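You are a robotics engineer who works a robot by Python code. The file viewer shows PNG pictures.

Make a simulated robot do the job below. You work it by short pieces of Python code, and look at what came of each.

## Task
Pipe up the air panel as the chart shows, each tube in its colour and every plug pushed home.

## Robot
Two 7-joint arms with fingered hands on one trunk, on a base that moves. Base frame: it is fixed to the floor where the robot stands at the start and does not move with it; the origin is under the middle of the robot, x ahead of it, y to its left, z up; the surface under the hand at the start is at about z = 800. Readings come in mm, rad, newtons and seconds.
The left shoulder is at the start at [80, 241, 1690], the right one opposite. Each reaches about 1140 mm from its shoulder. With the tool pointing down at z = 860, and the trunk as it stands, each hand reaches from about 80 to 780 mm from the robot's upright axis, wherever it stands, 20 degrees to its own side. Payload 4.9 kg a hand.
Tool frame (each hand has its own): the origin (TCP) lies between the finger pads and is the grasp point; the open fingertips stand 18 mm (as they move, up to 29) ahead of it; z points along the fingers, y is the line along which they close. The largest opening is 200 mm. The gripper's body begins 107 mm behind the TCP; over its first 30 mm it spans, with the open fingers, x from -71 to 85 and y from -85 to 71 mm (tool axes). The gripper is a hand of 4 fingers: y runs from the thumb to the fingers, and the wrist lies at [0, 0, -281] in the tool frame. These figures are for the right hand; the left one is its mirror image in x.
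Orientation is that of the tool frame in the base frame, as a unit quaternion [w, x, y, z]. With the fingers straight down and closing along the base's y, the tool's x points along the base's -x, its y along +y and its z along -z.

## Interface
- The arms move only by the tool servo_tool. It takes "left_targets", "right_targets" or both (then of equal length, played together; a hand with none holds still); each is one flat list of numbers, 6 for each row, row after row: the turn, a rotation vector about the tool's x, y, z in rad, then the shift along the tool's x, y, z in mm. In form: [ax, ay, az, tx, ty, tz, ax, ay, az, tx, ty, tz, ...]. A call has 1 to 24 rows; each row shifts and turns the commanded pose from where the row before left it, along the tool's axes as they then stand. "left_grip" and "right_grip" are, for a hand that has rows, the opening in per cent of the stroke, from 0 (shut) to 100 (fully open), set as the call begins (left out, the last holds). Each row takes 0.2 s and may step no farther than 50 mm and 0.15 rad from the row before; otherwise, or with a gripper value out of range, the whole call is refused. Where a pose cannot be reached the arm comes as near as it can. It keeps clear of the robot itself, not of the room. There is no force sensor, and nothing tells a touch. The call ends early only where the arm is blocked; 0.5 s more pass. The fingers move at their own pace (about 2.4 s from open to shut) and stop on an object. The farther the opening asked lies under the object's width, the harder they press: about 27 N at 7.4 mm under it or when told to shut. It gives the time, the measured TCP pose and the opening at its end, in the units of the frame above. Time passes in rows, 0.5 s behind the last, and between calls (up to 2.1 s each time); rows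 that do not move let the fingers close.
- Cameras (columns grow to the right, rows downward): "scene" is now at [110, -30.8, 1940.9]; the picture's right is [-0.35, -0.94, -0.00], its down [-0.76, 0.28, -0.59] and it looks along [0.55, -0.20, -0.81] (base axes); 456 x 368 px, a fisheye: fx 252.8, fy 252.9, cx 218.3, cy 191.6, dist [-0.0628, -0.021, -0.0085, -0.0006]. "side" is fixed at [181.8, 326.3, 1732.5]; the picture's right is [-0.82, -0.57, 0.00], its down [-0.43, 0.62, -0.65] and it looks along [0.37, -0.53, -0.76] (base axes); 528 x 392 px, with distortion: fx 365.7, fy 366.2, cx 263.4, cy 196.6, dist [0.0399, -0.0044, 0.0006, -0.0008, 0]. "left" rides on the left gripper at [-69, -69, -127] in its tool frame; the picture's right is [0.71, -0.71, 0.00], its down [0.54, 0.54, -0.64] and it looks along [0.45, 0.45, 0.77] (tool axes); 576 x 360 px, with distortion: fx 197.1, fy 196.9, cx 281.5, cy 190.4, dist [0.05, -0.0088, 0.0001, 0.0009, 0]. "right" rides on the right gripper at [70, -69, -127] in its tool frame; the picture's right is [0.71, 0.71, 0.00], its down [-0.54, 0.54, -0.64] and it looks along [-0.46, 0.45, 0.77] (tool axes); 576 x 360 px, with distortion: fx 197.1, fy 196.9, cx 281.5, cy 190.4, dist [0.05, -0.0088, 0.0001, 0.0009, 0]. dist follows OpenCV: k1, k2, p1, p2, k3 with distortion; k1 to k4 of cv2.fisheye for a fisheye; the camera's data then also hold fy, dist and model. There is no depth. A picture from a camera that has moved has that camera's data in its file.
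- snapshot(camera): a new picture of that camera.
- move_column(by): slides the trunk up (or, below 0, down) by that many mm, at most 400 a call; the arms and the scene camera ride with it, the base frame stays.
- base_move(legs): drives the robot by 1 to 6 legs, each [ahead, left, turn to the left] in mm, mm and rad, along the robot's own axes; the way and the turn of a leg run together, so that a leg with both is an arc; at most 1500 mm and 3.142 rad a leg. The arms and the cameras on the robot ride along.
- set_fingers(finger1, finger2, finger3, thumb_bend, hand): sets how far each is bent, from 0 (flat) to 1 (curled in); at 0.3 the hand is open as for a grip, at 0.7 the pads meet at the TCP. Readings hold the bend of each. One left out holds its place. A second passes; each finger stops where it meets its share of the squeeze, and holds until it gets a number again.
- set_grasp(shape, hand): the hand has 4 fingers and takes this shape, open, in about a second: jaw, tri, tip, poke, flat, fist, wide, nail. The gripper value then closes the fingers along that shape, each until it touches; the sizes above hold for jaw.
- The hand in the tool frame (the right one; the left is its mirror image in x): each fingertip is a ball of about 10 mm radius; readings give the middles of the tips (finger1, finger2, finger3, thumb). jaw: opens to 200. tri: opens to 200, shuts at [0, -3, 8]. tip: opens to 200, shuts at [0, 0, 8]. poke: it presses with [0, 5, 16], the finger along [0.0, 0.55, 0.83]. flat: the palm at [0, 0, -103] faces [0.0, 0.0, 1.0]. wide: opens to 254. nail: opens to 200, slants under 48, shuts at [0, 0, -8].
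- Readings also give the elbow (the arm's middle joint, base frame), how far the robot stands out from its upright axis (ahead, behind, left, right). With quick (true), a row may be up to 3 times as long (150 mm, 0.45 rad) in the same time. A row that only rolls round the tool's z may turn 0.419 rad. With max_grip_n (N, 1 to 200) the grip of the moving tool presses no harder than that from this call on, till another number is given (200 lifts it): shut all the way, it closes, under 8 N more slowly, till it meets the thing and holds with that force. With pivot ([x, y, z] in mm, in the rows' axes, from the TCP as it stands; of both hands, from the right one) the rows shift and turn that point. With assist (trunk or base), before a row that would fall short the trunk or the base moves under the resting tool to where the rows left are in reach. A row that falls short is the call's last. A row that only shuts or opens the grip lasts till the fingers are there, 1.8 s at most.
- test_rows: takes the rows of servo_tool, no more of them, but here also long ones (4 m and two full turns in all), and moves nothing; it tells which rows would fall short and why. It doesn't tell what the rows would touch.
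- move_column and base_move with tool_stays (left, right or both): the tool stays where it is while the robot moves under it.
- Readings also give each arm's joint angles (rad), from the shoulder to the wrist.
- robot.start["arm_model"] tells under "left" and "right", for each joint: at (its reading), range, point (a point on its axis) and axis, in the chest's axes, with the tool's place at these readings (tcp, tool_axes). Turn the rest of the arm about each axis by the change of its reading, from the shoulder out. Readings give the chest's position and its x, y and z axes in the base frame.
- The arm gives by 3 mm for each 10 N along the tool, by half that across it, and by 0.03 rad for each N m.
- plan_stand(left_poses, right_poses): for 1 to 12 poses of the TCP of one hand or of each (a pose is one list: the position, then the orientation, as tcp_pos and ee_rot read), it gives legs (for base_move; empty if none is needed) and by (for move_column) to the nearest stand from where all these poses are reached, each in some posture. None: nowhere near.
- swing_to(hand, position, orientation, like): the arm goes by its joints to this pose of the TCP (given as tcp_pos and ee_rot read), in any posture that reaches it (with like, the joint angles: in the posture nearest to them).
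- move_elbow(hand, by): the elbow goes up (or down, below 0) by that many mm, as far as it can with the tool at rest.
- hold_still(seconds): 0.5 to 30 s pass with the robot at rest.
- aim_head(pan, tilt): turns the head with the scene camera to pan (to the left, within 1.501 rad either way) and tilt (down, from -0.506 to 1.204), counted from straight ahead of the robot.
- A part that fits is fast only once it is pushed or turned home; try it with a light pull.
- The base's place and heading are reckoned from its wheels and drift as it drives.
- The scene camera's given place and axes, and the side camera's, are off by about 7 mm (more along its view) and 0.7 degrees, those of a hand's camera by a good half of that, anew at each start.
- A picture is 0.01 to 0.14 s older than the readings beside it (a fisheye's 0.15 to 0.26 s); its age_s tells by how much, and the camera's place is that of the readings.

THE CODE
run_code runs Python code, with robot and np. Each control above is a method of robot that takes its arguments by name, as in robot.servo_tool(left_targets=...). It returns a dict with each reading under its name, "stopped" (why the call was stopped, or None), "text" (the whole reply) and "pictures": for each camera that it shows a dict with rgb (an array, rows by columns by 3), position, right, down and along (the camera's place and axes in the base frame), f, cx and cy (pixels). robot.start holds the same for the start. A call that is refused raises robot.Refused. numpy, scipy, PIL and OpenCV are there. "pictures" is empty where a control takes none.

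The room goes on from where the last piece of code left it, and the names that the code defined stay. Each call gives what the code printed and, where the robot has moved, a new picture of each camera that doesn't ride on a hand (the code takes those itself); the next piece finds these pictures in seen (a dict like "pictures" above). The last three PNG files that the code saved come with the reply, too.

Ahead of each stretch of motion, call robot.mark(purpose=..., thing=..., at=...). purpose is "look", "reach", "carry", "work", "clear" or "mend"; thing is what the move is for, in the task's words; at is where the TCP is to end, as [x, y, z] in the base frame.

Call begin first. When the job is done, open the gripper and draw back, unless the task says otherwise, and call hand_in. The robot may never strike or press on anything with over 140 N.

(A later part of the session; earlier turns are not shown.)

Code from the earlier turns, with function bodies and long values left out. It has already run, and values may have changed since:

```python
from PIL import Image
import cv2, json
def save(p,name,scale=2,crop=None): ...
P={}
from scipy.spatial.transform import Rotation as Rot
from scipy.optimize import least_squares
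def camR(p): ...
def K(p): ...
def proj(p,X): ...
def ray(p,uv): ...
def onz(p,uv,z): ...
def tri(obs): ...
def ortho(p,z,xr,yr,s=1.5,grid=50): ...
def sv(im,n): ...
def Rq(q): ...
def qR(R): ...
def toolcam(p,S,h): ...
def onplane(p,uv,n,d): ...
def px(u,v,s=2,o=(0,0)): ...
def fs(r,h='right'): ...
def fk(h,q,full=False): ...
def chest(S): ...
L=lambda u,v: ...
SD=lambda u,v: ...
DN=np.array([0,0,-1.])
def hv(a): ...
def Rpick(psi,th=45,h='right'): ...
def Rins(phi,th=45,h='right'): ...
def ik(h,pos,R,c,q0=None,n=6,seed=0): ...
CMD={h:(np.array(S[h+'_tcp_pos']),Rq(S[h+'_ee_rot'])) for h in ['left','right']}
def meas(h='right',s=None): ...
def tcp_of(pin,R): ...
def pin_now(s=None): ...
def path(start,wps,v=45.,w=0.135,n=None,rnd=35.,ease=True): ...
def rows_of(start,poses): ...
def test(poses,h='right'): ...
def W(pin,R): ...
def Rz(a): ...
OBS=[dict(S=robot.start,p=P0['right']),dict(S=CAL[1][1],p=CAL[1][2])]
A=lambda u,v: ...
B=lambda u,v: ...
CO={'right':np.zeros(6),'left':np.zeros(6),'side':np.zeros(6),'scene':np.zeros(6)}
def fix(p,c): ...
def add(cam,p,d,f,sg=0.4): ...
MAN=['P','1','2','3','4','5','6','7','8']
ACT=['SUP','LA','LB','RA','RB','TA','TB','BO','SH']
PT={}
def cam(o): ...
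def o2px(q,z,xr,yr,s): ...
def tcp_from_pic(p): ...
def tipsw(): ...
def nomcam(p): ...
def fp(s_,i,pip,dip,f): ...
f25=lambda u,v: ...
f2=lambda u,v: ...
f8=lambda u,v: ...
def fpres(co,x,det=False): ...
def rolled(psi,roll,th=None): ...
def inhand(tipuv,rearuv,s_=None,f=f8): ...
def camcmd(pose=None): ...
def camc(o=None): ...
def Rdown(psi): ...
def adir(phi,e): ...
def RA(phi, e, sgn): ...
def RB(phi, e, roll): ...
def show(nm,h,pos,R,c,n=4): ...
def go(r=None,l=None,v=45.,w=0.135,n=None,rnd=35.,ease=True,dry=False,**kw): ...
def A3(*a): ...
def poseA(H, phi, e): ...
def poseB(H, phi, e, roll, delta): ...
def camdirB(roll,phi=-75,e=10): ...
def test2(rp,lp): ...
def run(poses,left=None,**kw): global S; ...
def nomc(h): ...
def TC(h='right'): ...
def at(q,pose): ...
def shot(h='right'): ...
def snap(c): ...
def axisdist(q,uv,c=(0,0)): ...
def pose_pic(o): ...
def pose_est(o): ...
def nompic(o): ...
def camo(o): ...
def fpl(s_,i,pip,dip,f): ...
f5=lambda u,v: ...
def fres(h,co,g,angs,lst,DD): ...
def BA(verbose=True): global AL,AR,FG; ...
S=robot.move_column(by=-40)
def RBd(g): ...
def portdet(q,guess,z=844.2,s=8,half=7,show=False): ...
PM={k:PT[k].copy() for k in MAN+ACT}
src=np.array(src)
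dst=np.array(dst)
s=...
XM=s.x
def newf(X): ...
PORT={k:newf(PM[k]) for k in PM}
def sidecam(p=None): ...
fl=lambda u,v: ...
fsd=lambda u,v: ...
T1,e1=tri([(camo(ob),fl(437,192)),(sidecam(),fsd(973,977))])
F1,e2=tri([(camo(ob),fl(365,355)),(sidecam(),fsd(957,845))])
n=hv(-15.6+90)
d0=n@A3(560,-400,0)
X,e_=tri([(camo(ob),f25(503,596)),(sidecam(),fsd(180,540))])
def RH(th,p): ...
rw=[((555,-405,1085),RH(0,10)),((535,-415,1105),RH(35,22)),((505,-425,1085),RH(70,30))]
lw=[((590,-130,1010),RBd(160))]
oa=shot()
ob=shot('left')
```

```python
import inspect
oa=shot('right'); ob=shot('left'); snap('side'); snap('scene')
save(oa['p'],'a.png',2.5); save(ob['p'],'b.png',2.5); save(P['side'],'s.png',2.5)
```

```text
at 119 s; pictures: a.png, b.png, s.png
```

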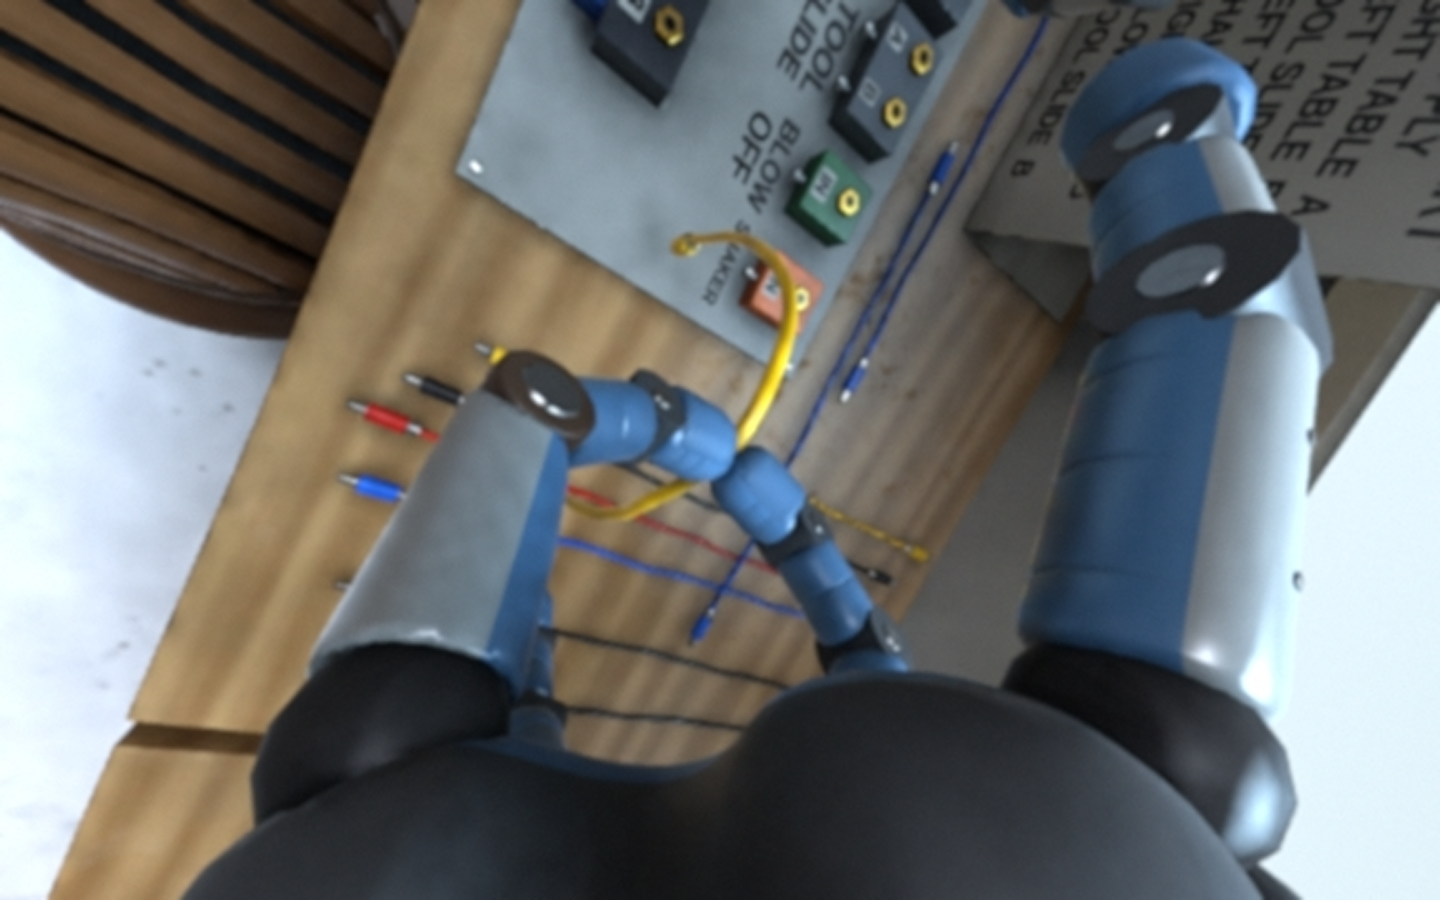

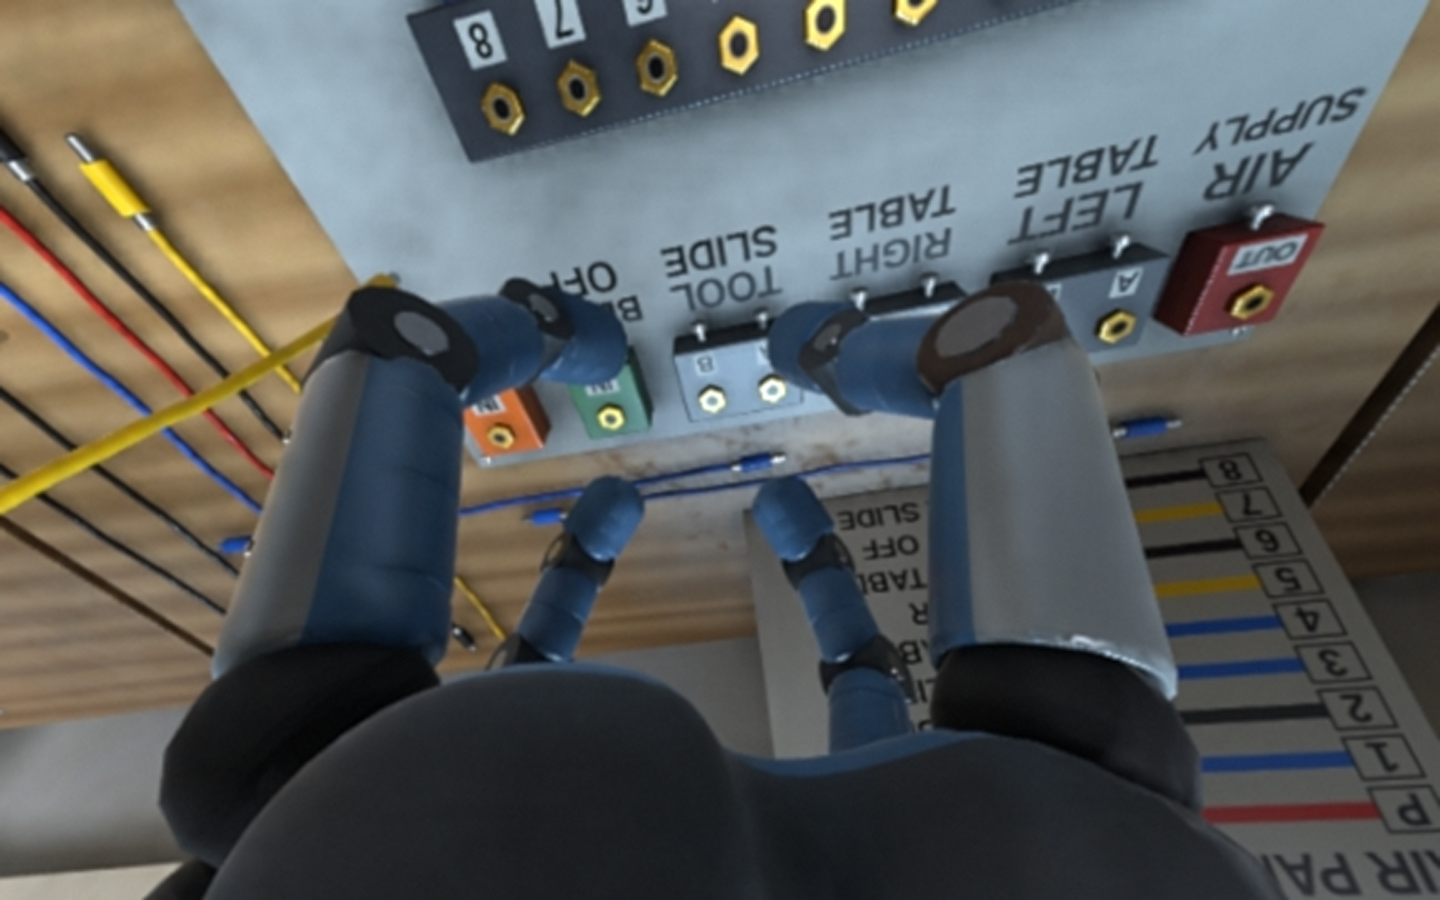

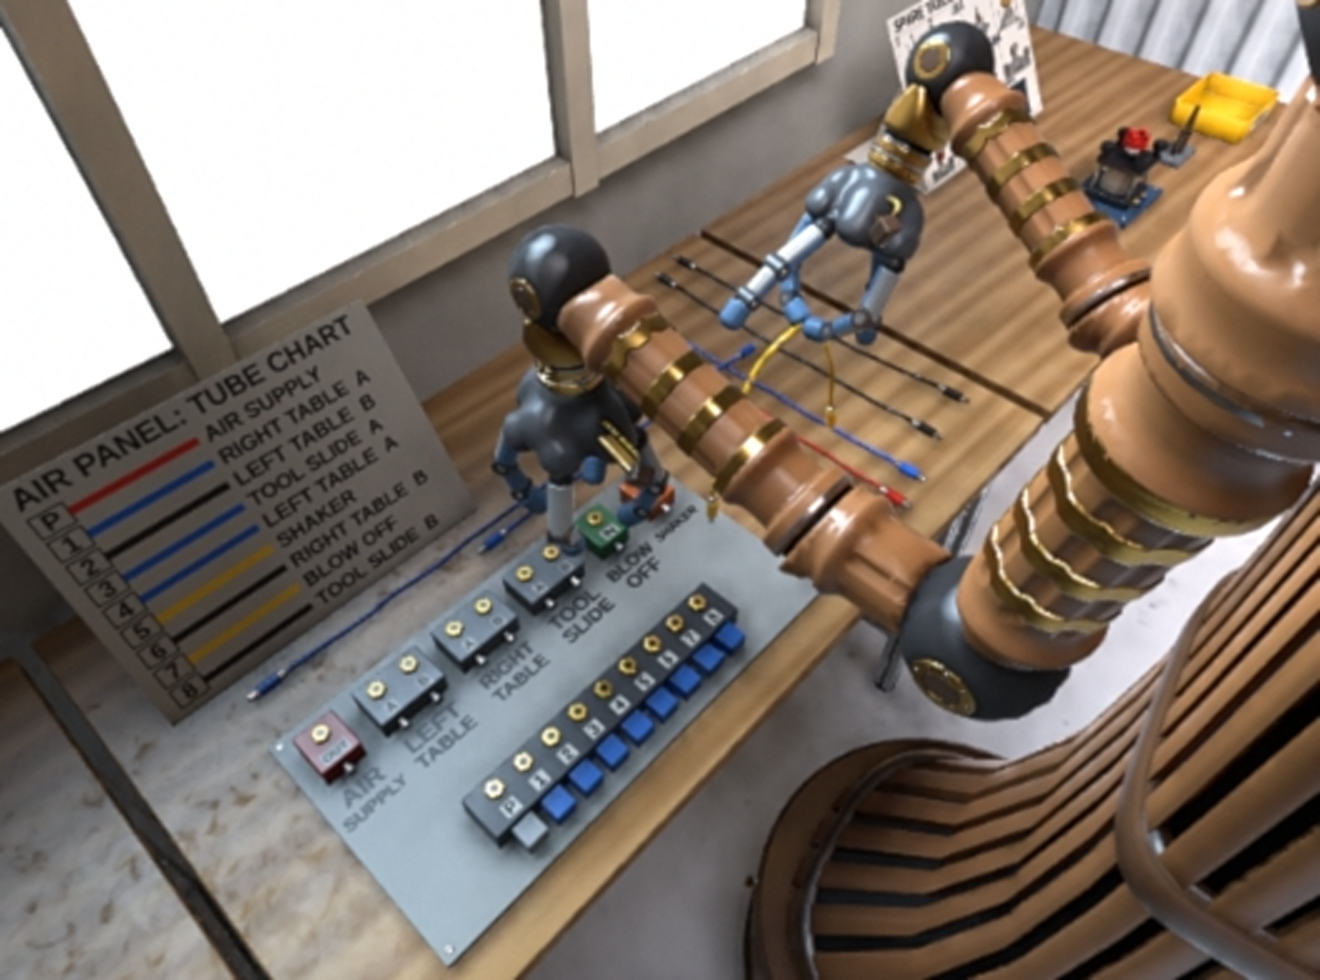

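```python
oa2=shot('right'); ob2=shot('left'); snap('side')
a=cv2.resize(oa['p']['rgb'][60:220,220:380],None,fx=4,fy=4,interpolation=cv2.INTER_CUBIC)
b=cv2.resize(oa2['p']['rgb'][60:220,220:380],None,fx=4,fy=4,interpolation=cv2.INTER_CUBIC)
Image.fromarray(np.hstack([a,b])).save('a.png')
a=cv2.resize(ob['p']['rgb'][60:220,60:220],None,fx=4,fy=4,interpolation=cv2.INTER_CUBIC)
b=cv2.resize(ob2['p']['rgb'][60:220,60:220],None,fx=4,fy=4,interpolation=cv2.INTER_CUBIC)
Image.fromarray(np.hstack([a,b])).save('b.png')
save(P['side'],'s.png',8,(240,110,360,230))
```

```text
at 119 s; pictures: a.png, b.png, s.png
```

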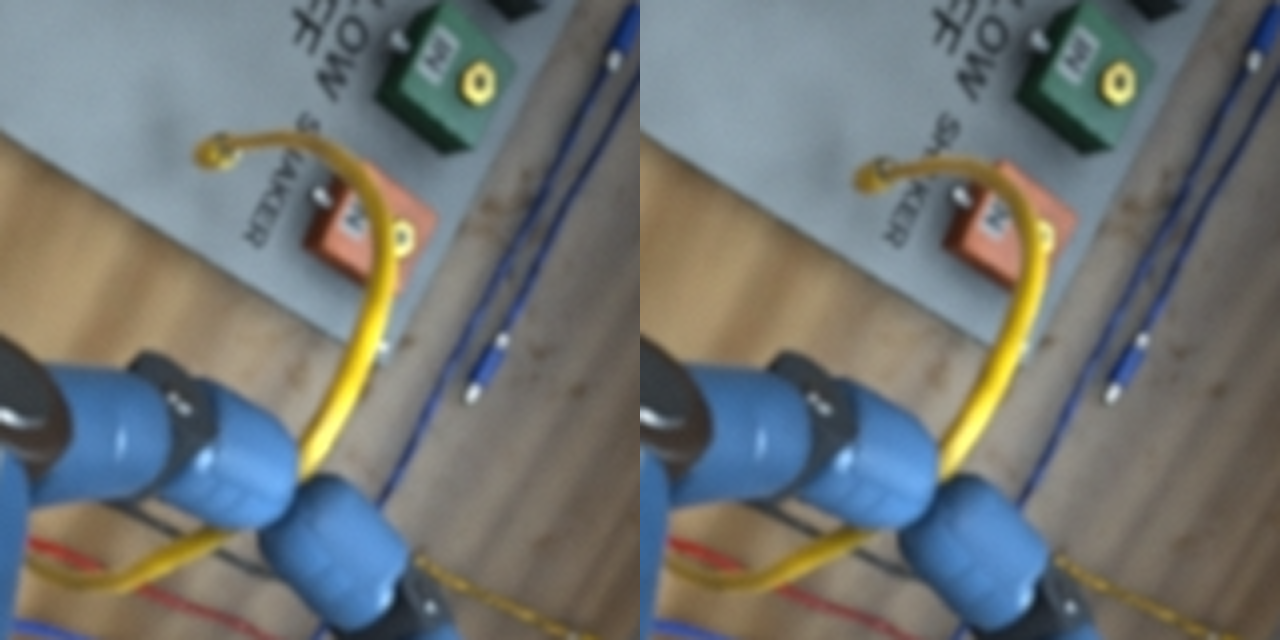

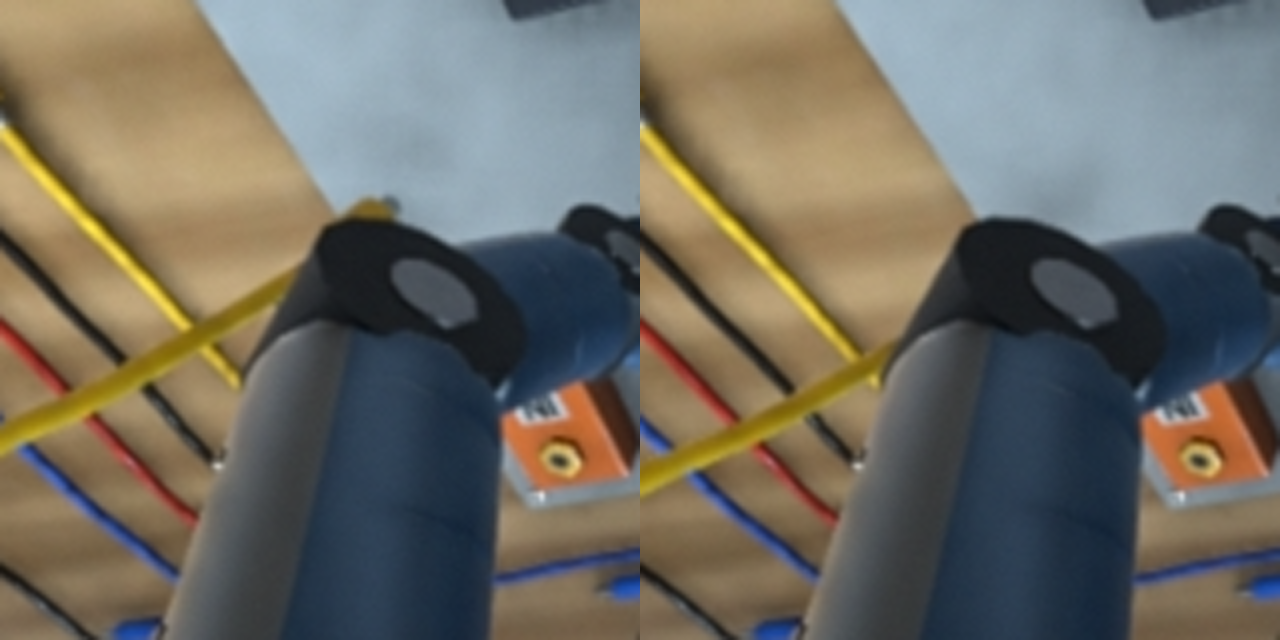

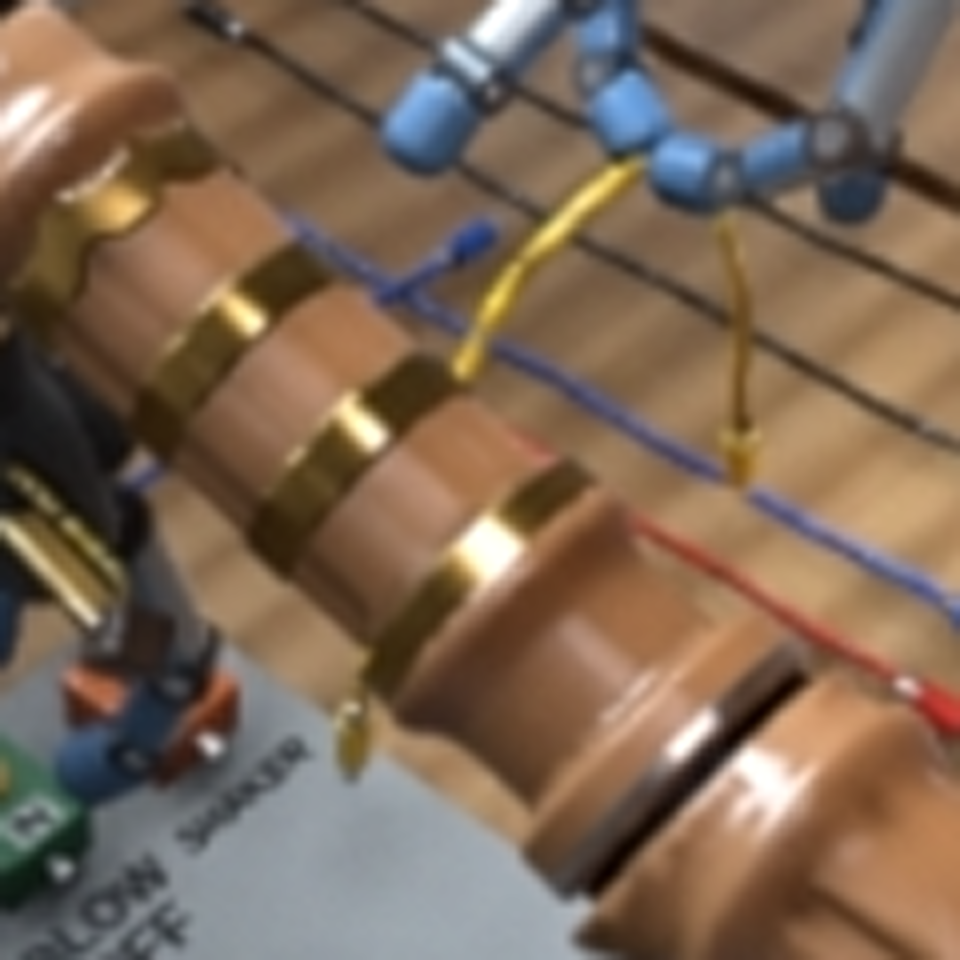

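```python
import time
ims=[];ts=[]
for i in range(24):
    r=robot.snapshot(camera='right'); ims.append(r['pictures']['right']['rgb']); ts.append((r.get('time'),r['pictures']['right'].get('age_s')))
print(ts); print(r['text'][:400]); print(r.keys())
tiles=[cv2.resize(im[75:125,255:305],None,fx=4,fy=4,interpolation=cv2.INTER_CUBIC) for im in ims]
Image.fromarray(np.vstack([np.hstack(tiles[i*6:i*6+6]) for i in range(4)])).save('a.png')
```

```text
[(None, 0.039), (None, 0.039), (None, 0.039), (None, 0.039), (None, 0.039), (None, 0.039), (None, 0.039), (None, 0.039), (None, 0.039), (None, 0.039), (None, 0.039), (None, 0.039), (None, 0.039), (None, 0.039), (None, 0.039), (None, 0.039), (None, 0.039), (None, 0.039), (None, 0.039), (None, 0.039), (None, 0.039), (None, 0.039), (None, 0.039), (None, 0.039)]
taken
dict_keys(['stopped', 'text', 'taken', 'pictures'])
at 119 s; pictures: a.png
```

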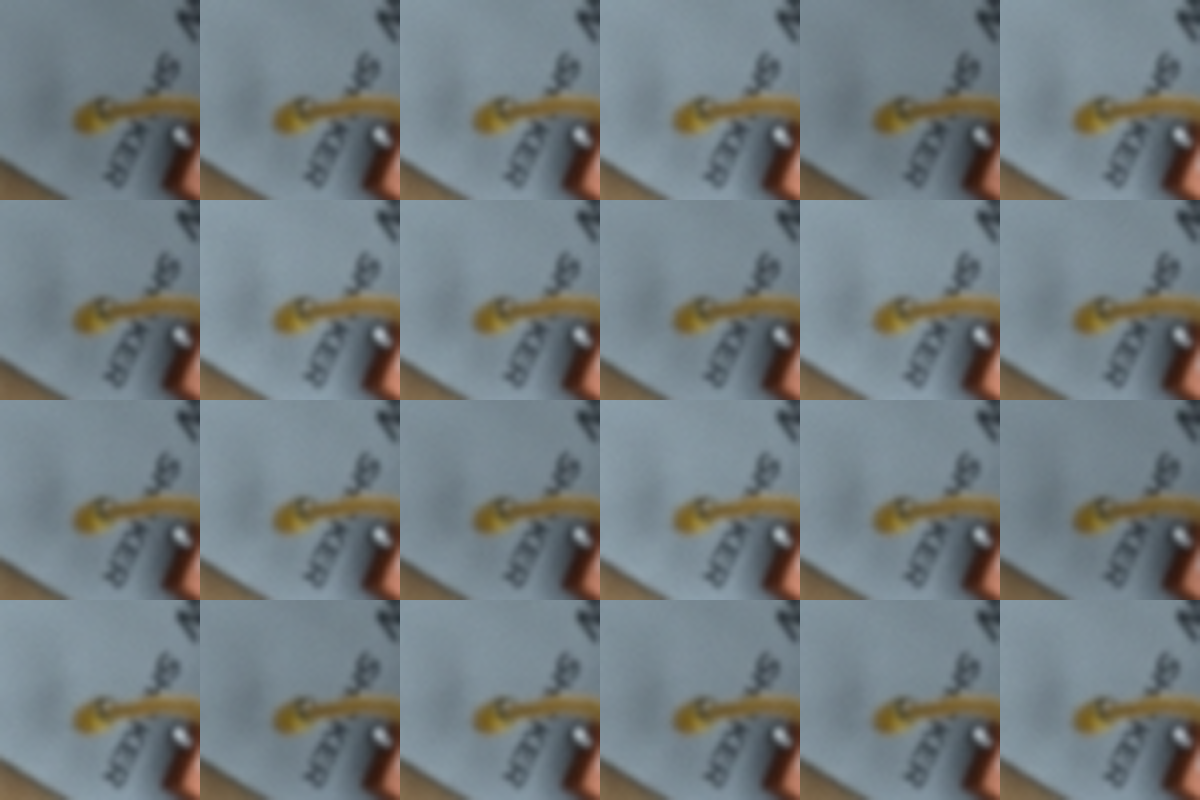

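```python
qa=camo(oa2); qs=sidecam()
print(tri([(qa,px(868-640,182,4,(220,60))),(qs,px(350,745,8,(240,110)))]))
# tube on vertical plane
A0=CMD['right'][0]+CMD['right'][1]@A3(0,0,8)
Xp,_=tri([(qa,px(868-640,182,4,(220,60))),(qs,px(350,745,8,(240,110)))])
d=Xp-A0; az=np.degrees(np.arctan2(d[1],d[0])); print(A0,az,np.hypot(*d[:2]))
n=hv(az+90)
for uv in [(868,182),(900,170),(950,165),(1000,180),(1030,230),(1025,300),(1000,370),(950,460)]:
    print(uv,onplane(qa,px(uv[0]-640,uv[1],4,(220,60)),n,n@A0).round(0))
print(S['text'])
```

```text
(array([ 548.3204375 , -321.52468842,  843.03019981]), [array([0.2, 0.1]), array([0.1, 0.1])])
[ 506.36808057 -421.24122952 1078.07179677] 67.18272471810042 108.1822019599385
(868, 182) [ 548. -321.  841.]
(900, 170) [ 549. -319.  879.]
(950, 165) [ 547. -326.  940.]
(1000, 180) [ 541. -340.  998.]
(1030, 230) [ 532. -360. 1044.]
(1025, 300) [ 523. -381. 1069.]
(1000, 370) [ 516. -398. 1082.]
(950, 460) [ 507. -419. 1090.]
time: 112.1
left_tcp_pos: [590.0, -132.1, 1009.2]
left_ee_rot: [0.0, 0.977, 0.213, 0.0]
left_gripper_width: 69.2
left_shape: jaw
left_bend: [0.56, 0.56, 0.56, 0.56]
left_fingertips: [[-44.0, 0.9, 8.1], [0.2, 44.6, 7.7], [43.3, -0.1, 7.5], [-0.1, -43.4, 8.0]]
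left_joint angles: [-1.237, 0.089, 1.07, 1.836, -0.08, -1.874, -0.995]
left_elbow: [185.7, -69.6, 1205.4]
right_tcp_pos: [503.8, -425.9, 1084.7]
right_ee_rot: [-0.147, 0.791, 0.554, 0.214]
right_gripper_width: 0.0
right_shape: nail
right_bend: [0.23, 0.74, 0.22, 0.66]
right_fingertips: [[121.2, -0.3, 2.5], [0.1, 9.8, -7.1], [-121.3, 1.0, 3.5], [0.0, -7.7, -6.0]]
right_joint angles: [1.096, -0.375, -0.723, 2.224, 0.304, -1.946, 0.054]
right_elbow: [95.4, -373.2, 1223.6]
left joints allow a turn about the tool's z of: [1.92, -5.236]
right joints allow a turn about the tool's z of: [3.665, -3.316]
trunk travel left (down, up): [-668.0, 172.0]
robot x, y, heading: [47.4, -268.6, -0.005]
stands out: [628.0, 300.0, 340.0, 354.0]
chest position: [55.3, -266.1, 1651.1]
chest axes: [[1.0, 0.0003, -0.0024], [-0.0003, 1.0, 0.0001], [0.0024, -0.0001, 1.0]]
head pan, tilt: [-0.353, 0.939]
at 119 s; pictures: none, as the robot has not moved
```

```python
def RBt(az,tilt,g=None):
    """left hand: fingers lean toward azimuth az by tilt; tube leaves by the gap at az; camera at az-90"""
    R=RBd(az-90 if g is None else g)
    ax=np.cross(DN,hv(az)); return Rot.from_rotvec(ax*np.radians(tilt)).as_matrix()@R
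Rb=RBt(250,28); print(Rb.round(2))
Xg=A3(544,-320,843+35)
tb=Xg-8*Rb[:,2]
go(r=[(A3(505,-425,1120),RH(70,30))],l=[(tb-70*Rb[:,2]+A3(0,20,0),Rb),(tb,Rb)],dry=True)
for n_ in ['7','BO','SH','P','SUP']:
    R=RBt(261.4,28); go(l=[(PORT[n_]+A3(0,0,13)-8*R[:,2],R)],dry=True)
```

```text
[[ 0.88  0.45 -0.16]
 [ 0.34 -0.83 -0.44]
 [-0.33  0.33 -0.88]]
every row is in reach
right fingertips at the last pose, as now bent (base frame): [[540.0, -324.0, 1178.0], [512.0, -431.0, 1126.0], [469.0, -521.0, 1056.0], [496.0, -424.0, 1125.0]]
every row is in reach
left fingertips at the last pose, as now bent (base frame): [[506.0, -337.0, 892.0], [565.0, -359.0, 893.0], [584.0, -307.0, 863.0], [525.0, -286.0, 863.0]]
rows 7
every row is in reach
left fingertips at the last pose, as now bent (base frame): [[455.0, -180.0, 872.0], [517.0, -190.0, 872.0], [525.0, -135.0, 843.0], [463.0, -126.0, 842.0]]
rows 5
every row is in reach
left fingertips at the last pose, as now bent (base frame): [[623.0, -250.0, 872.0], [685.0, -259.0, 872.0], [693.0, -205.0, 843.0], [632.0, -196.0, 843.0]]
rows 6
every row is in reach
left fingertips at the last pose, as now bent (base frame): [[611.0, -334.0, 872.0], [672.0, -343.0, 872.0], [681.0, -289.0, 843.0], [619.0, -279.0, 843.0]]
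rows 7
every row is in reach
left fingertips at the last pose, as now bent (base frame): [[495.0, 83.0, 872.0], [556.0, 74.0, 872.0], [565.0, 128.0, 843.0], [503.0, 137.0, 843.0]]
rows 8
left hand would fall short: row 9 (row 9: the arm is stretched; short by 5.0 mm and 0.0 rad; the last pose is in reach with the trunk moved by -150.0 mm; with assist the robot looks for a place from which the rows are in reach)
left fingertips at the last pose, as now bent (base frame): [[683.0, 140.0, 872.0], [744.0, 131.0, 872.0], [752.0, 185.0, 843.0], [691.0, 195.0, 843.0]]
rows 9
at 119 s; pictures: scene, side
```

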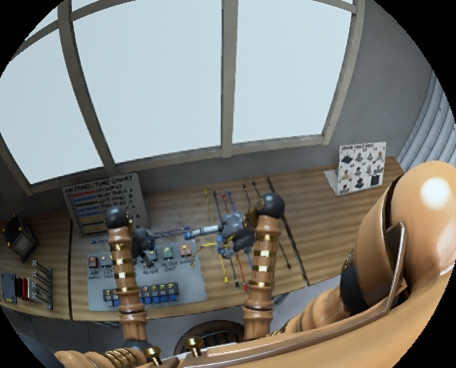

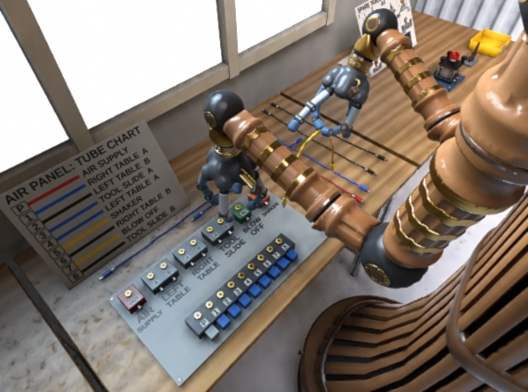

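```python
robot.mark(purpose='reach',thing='plug of the first yellow tube',at=tb.round().tolist())
go(r=[(A3(505,-425,1120),RH(70,30))],l=[(tb-60*Rb[:,2]+A3(8,25,0),Rb),(tb,Rb)],n=9,left_grip=42)
ob=shot('left'); oa=shot('right')
save(ob['p'],'b.png',2.5); save(oa['p'],'a.png',2.5)
```

```text
t 121.0 right [ 505.6 -424.8 1120.2] err [0.6 0.2 0.2] [ 0.1 -0.2 -0. ] q [1.02, -0.31, -0.71, 2.29, 0.36, -2.01, 0.18] w 0.0 chest 1651.0
t 121.0 left [ 547.7 -321.5  886.3] err [ 2.4 -5.   1.2] [ 0.3 -0.2 -0. ] q [-1.36, 0.18, 1.19, 1.41, 0.3, -1.56, -0.96] w 83.3 chest 1651.0
at 122 s; pictures: scene, side, b.png, a.png
```

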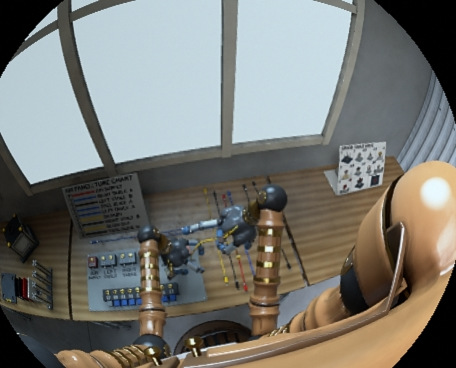

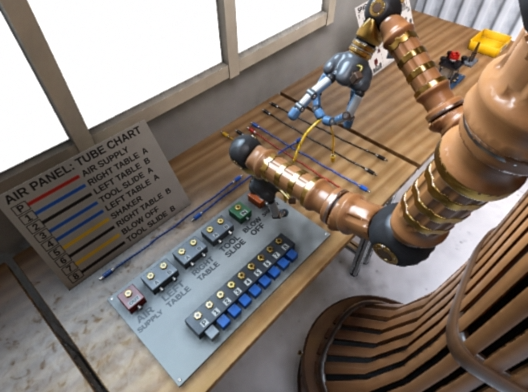

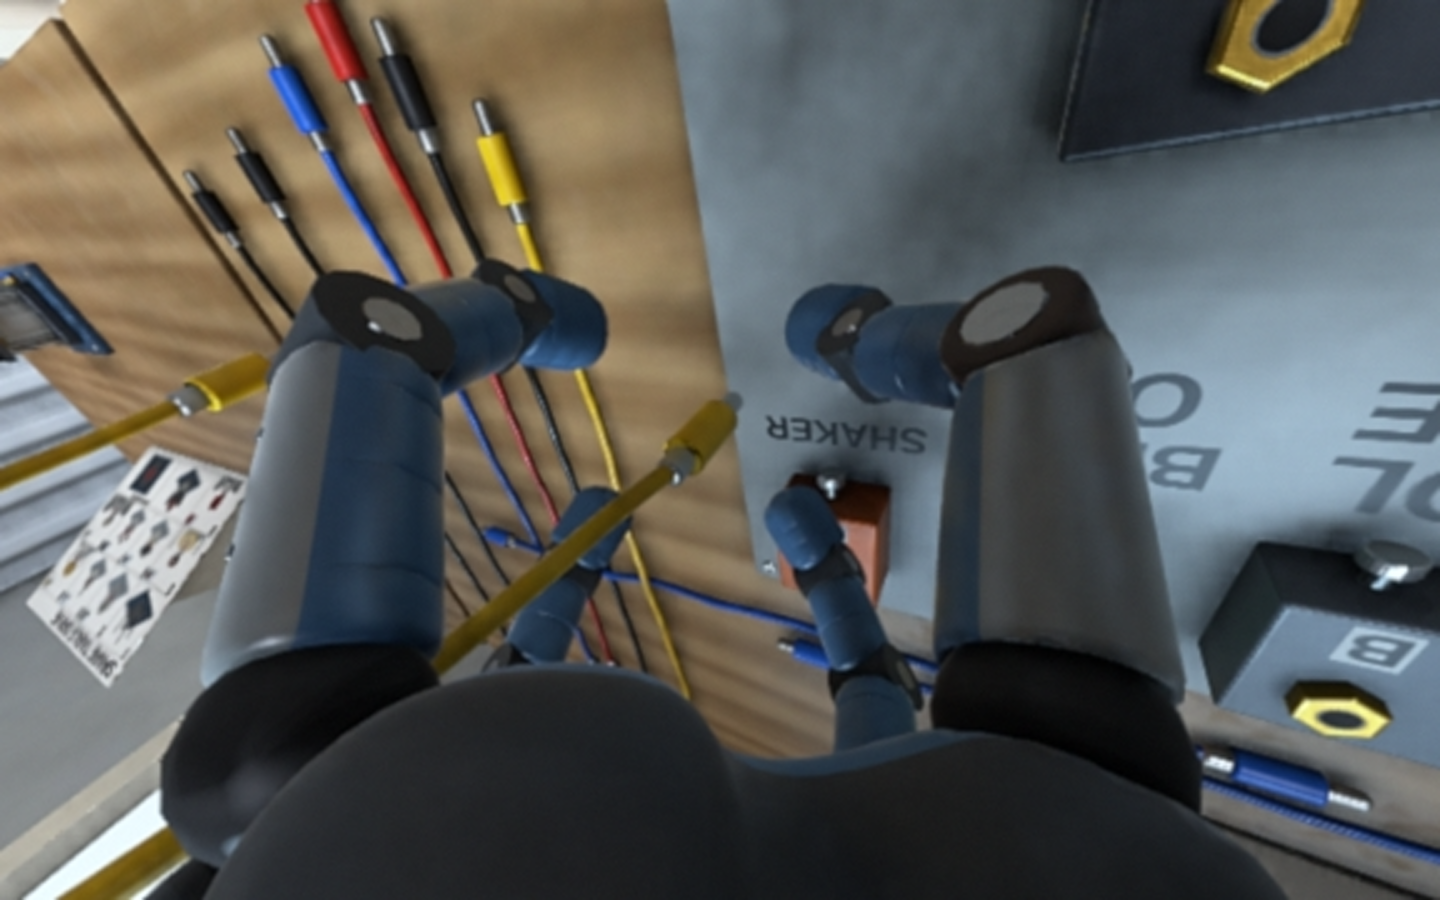

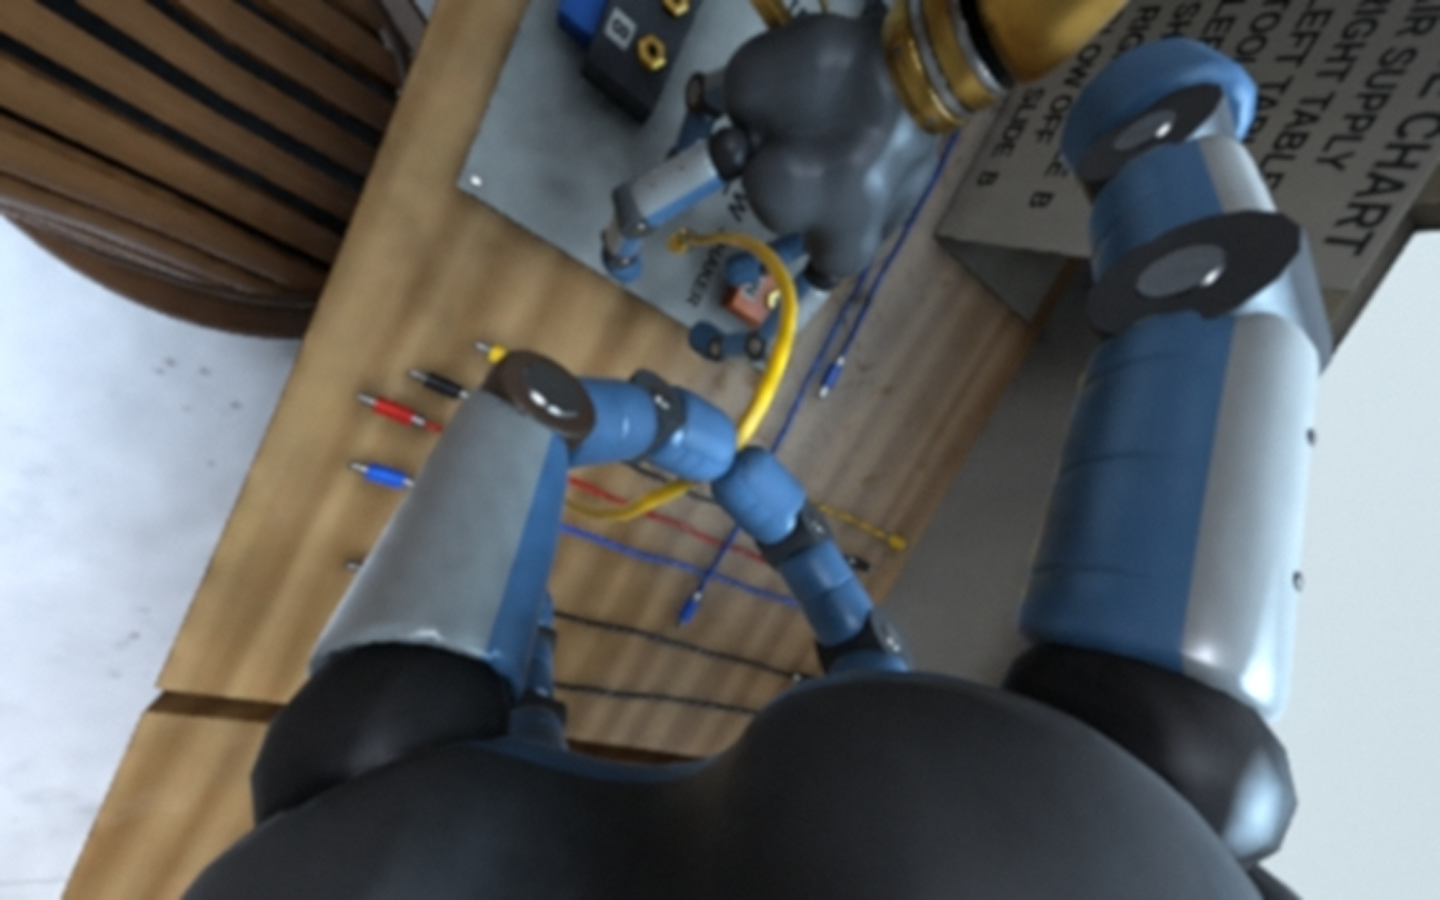

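```python
qb=camo(ob); qa=camo(oa)
X,e=tri([(qb,px(703,433,2.5)),(qa,px(677,241,2.5))]); print(X,e)
t,R=pose_est(ob); print(t, R.T@(X-t))
qt=TC('left')
for p in [(0,0,8),(0,0,0),(0,0,20)]: print(p,(proj(qt,A3(*p))+.5)*2.5-.5)
save(ob['p'],'b.png',10,(240,135,320,215))
```

```text
[ 533.28363991 -311.80849406  891.24747526] [array([-1.9, -5. ]), array([2.2, 0.2])]
[ 546.98056114 -320.45981534  885.78745375] [-10.8457865  -11.52982166  -6.4571645 ]
(0, 0, 8) [697.57734795 435.85410747]
(0, 0, 0) [697.30337551 449.56326614]
(0, 0, 20) [697.9539175  417.01878762]
at 122 s; pictures: b.png
```

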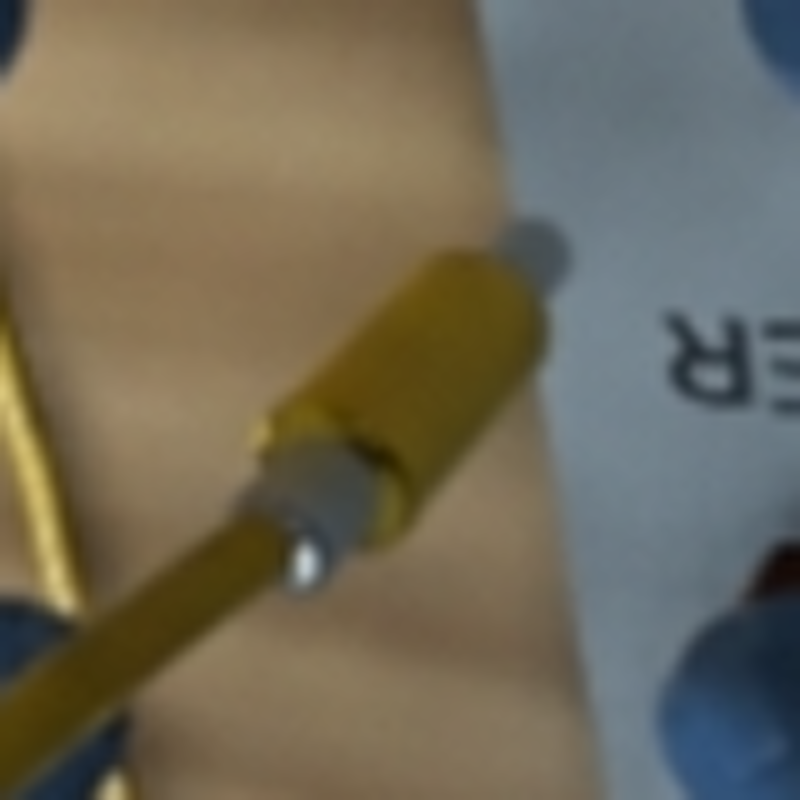

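```python
ob=shot('left'); oa=shot('right'); snap('side'); snap('scene')
print(ob['p'].get('age_s'),oa['p'].get('age_s'),ob['p']['position'],pose_pic(ob)[0],CMD['left'][0])
a=cv2.resize(ob['p']['rgb'][135:215,240:320],None,fx=10,fy=10,interpolation=cv2.INTER_CUBIC)
b=cv2.resize(oa['p']['rgb'][65:145,235:315],None,fx=10,fy=10,interpolation=cv2.INTER_CUBIC)
Image.fromarray(np.hstack([a,b])).save('a.png')
```

```text
0.036 0.023 [ 474.6 -229.7  997.3] [ 546.3148981 -319.6546485  885.2734201] [ 545.28454985 -316.47072829  885.06358074]
at 125 s; pictures: a.png
```

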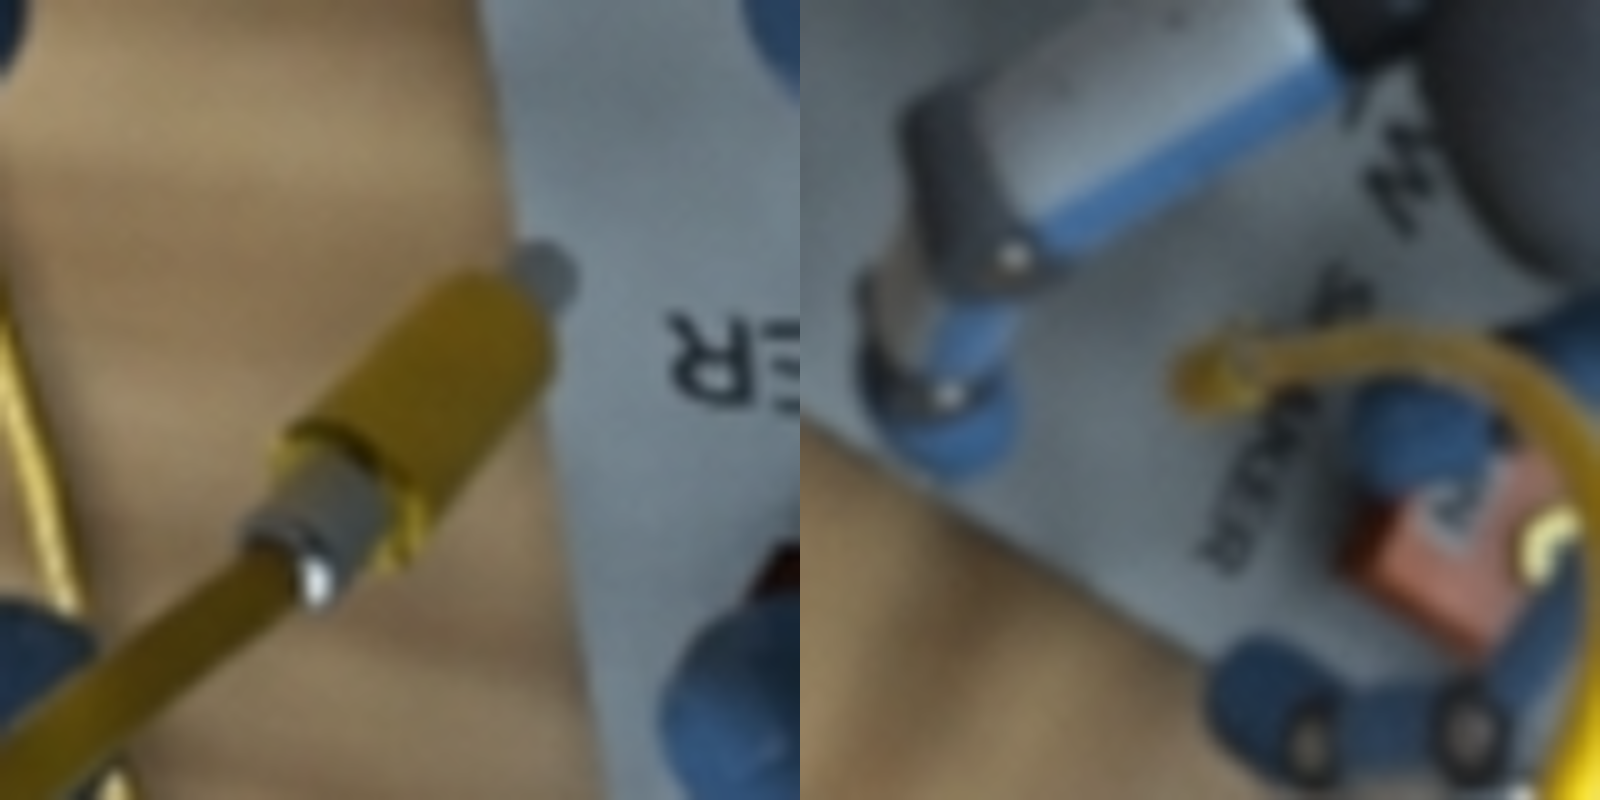

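```python
qb=camo(ob); qa=camo(oa)
X,e=tri([(qb,px(425,412,10,(240,135))),(qa,px(410,378,10,(235,65)))]); print(X,e)
t,R=pose_pic(ob); print(t, R.T@(X-t))
PL=[(-13-11,-13,3.25),(-13,13,6.25),(13,22,4.25)]  # along u (stem->tube), from body middle
def basis(u):
    u=u/np.linalg.norm(u); a=np.cross(u,[1,0,0] if abs(u[0])<.9 else [0,1,0]); a/=np.linalg.norm(a); return u,a,np.cross(u,a)
def rings(c,u,PL=None,n=36):
    u,a,b=basis(u); th=np.linspace(0,2*np.pi,n,endpoint=False); C=np.cos(th)[:,None]*a+np.sin(th)[:,None]*b
    return [(c+s0*u+r*C,c+s1*u+r*C) for s0,s1,r in (PL or globals()['PL'])]
def overlay(q,c,u,s=10,half=40,cen=None,img=None):
    cen=np.round(proj(q,c) if cen is None else cen).astype(int); o=cen-half
    pad=cv2.copyMakeBorder(q['rgb'],100,100,100,100,cv2.BORDER_CONSTANT)
    im=cv2.resize(pad[o[1]+100:o[1]+100+2*half,o[0]+100:o[0]+100+2*half],None,fx=s,fy=s,interpolation=cv2.INTER_CUBIC).copy()
    for r0,r1 in rings(c,u):
        p0=(proj(q,r0)-o+.5)*s-.5;p1=(proj(q,r1)-o+.5)*s-.5
        cv2.polylines(im,[cv2.convexHull(np.r_[p0,p1].round().astype(np.int32))],True,(255,0,255),1)
        cv2.polylines(im,[p1.round().astype(np.int32)],True,(0,255,255),1)
    return im
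Image.fromarray(np.hstack([overlay(qb,X,A3(0,0,1)),overlay(qa,X,A3(0,0,1))])).save('a.png')
```

```text
[ 544.14208621 -317.23237105  883.97139085] [array([-0.1, -0.3]), array([0.2, 0. ])]
[ 546.3148981 -319.6546485  885.2734201] [-0.63900443 -3.42036105  0.42026581]
at 125 s; pictures: a.png
```

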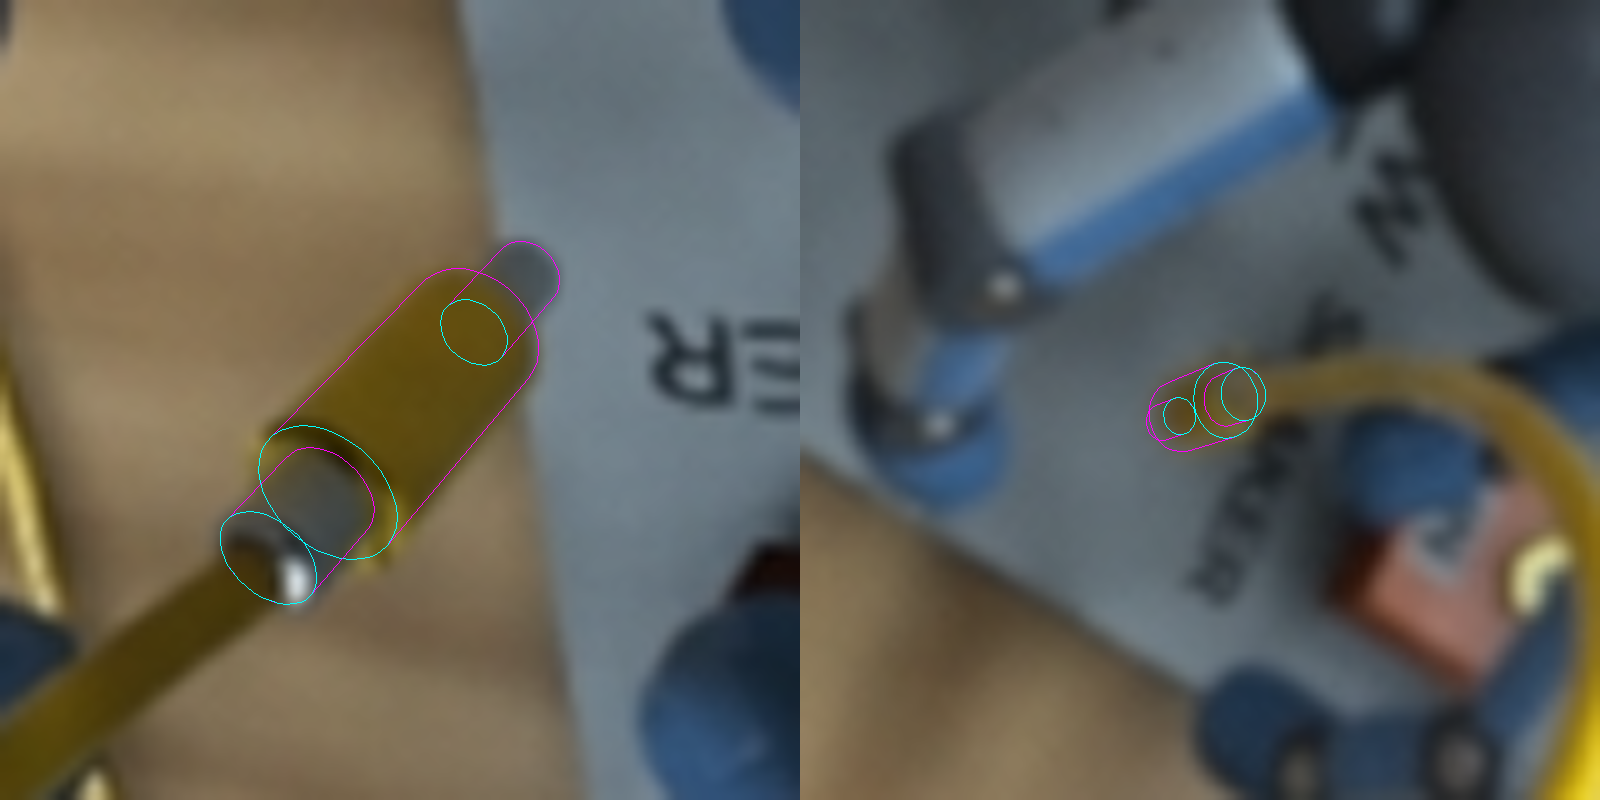

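```python
robot.mark(purpose='reach',thing='plug of the first yellow tube',at=[545,-314,894])
t0,R0=CMD['left']; p1=t0+A3(-1,5,8.5)
run(None,[(t0+A3(-.5,2.5,4.2),R0)]+[(p1,R0)]*6,left_grip=0,max_grip_n=200)
print(S['left_fingertips'],S['left_bend'])
ob=shot('left'); oa=shot('right')
a=cv2.resize(ob['p']['rgb'][115:235,220:340],None,fx=7,fy=7,interpolation=cv2.INTER_CUBIC)
b=cv2.resize(oa['p']['rgb'][45:165,215:335],None,fx=7,fy=7,interpolation=cv2.INTER_CUBIC)
Image.fromarray(np.hstack([a,b])).save('a.png')
```

```text
t 126.4 left [ 545.8 -315.   893.4] err [ 1.5 -3.5 -0.2] [-0.2  0.2 -0. ] q [-1.36, 0.17, 1.19, 1.44, 0.33, -1.58, -0.96] w 34.1 chest 1650.1
[[-28.5, -0.4, 7.5], [0.0, 28.4, 7.6], [29.6, 0.3, 8.6], [0.2, -26.2, 7.5]] [0.62, 0.62, 0.62, 0.64]
at 127 s; pictures: scene, side, a.png
```

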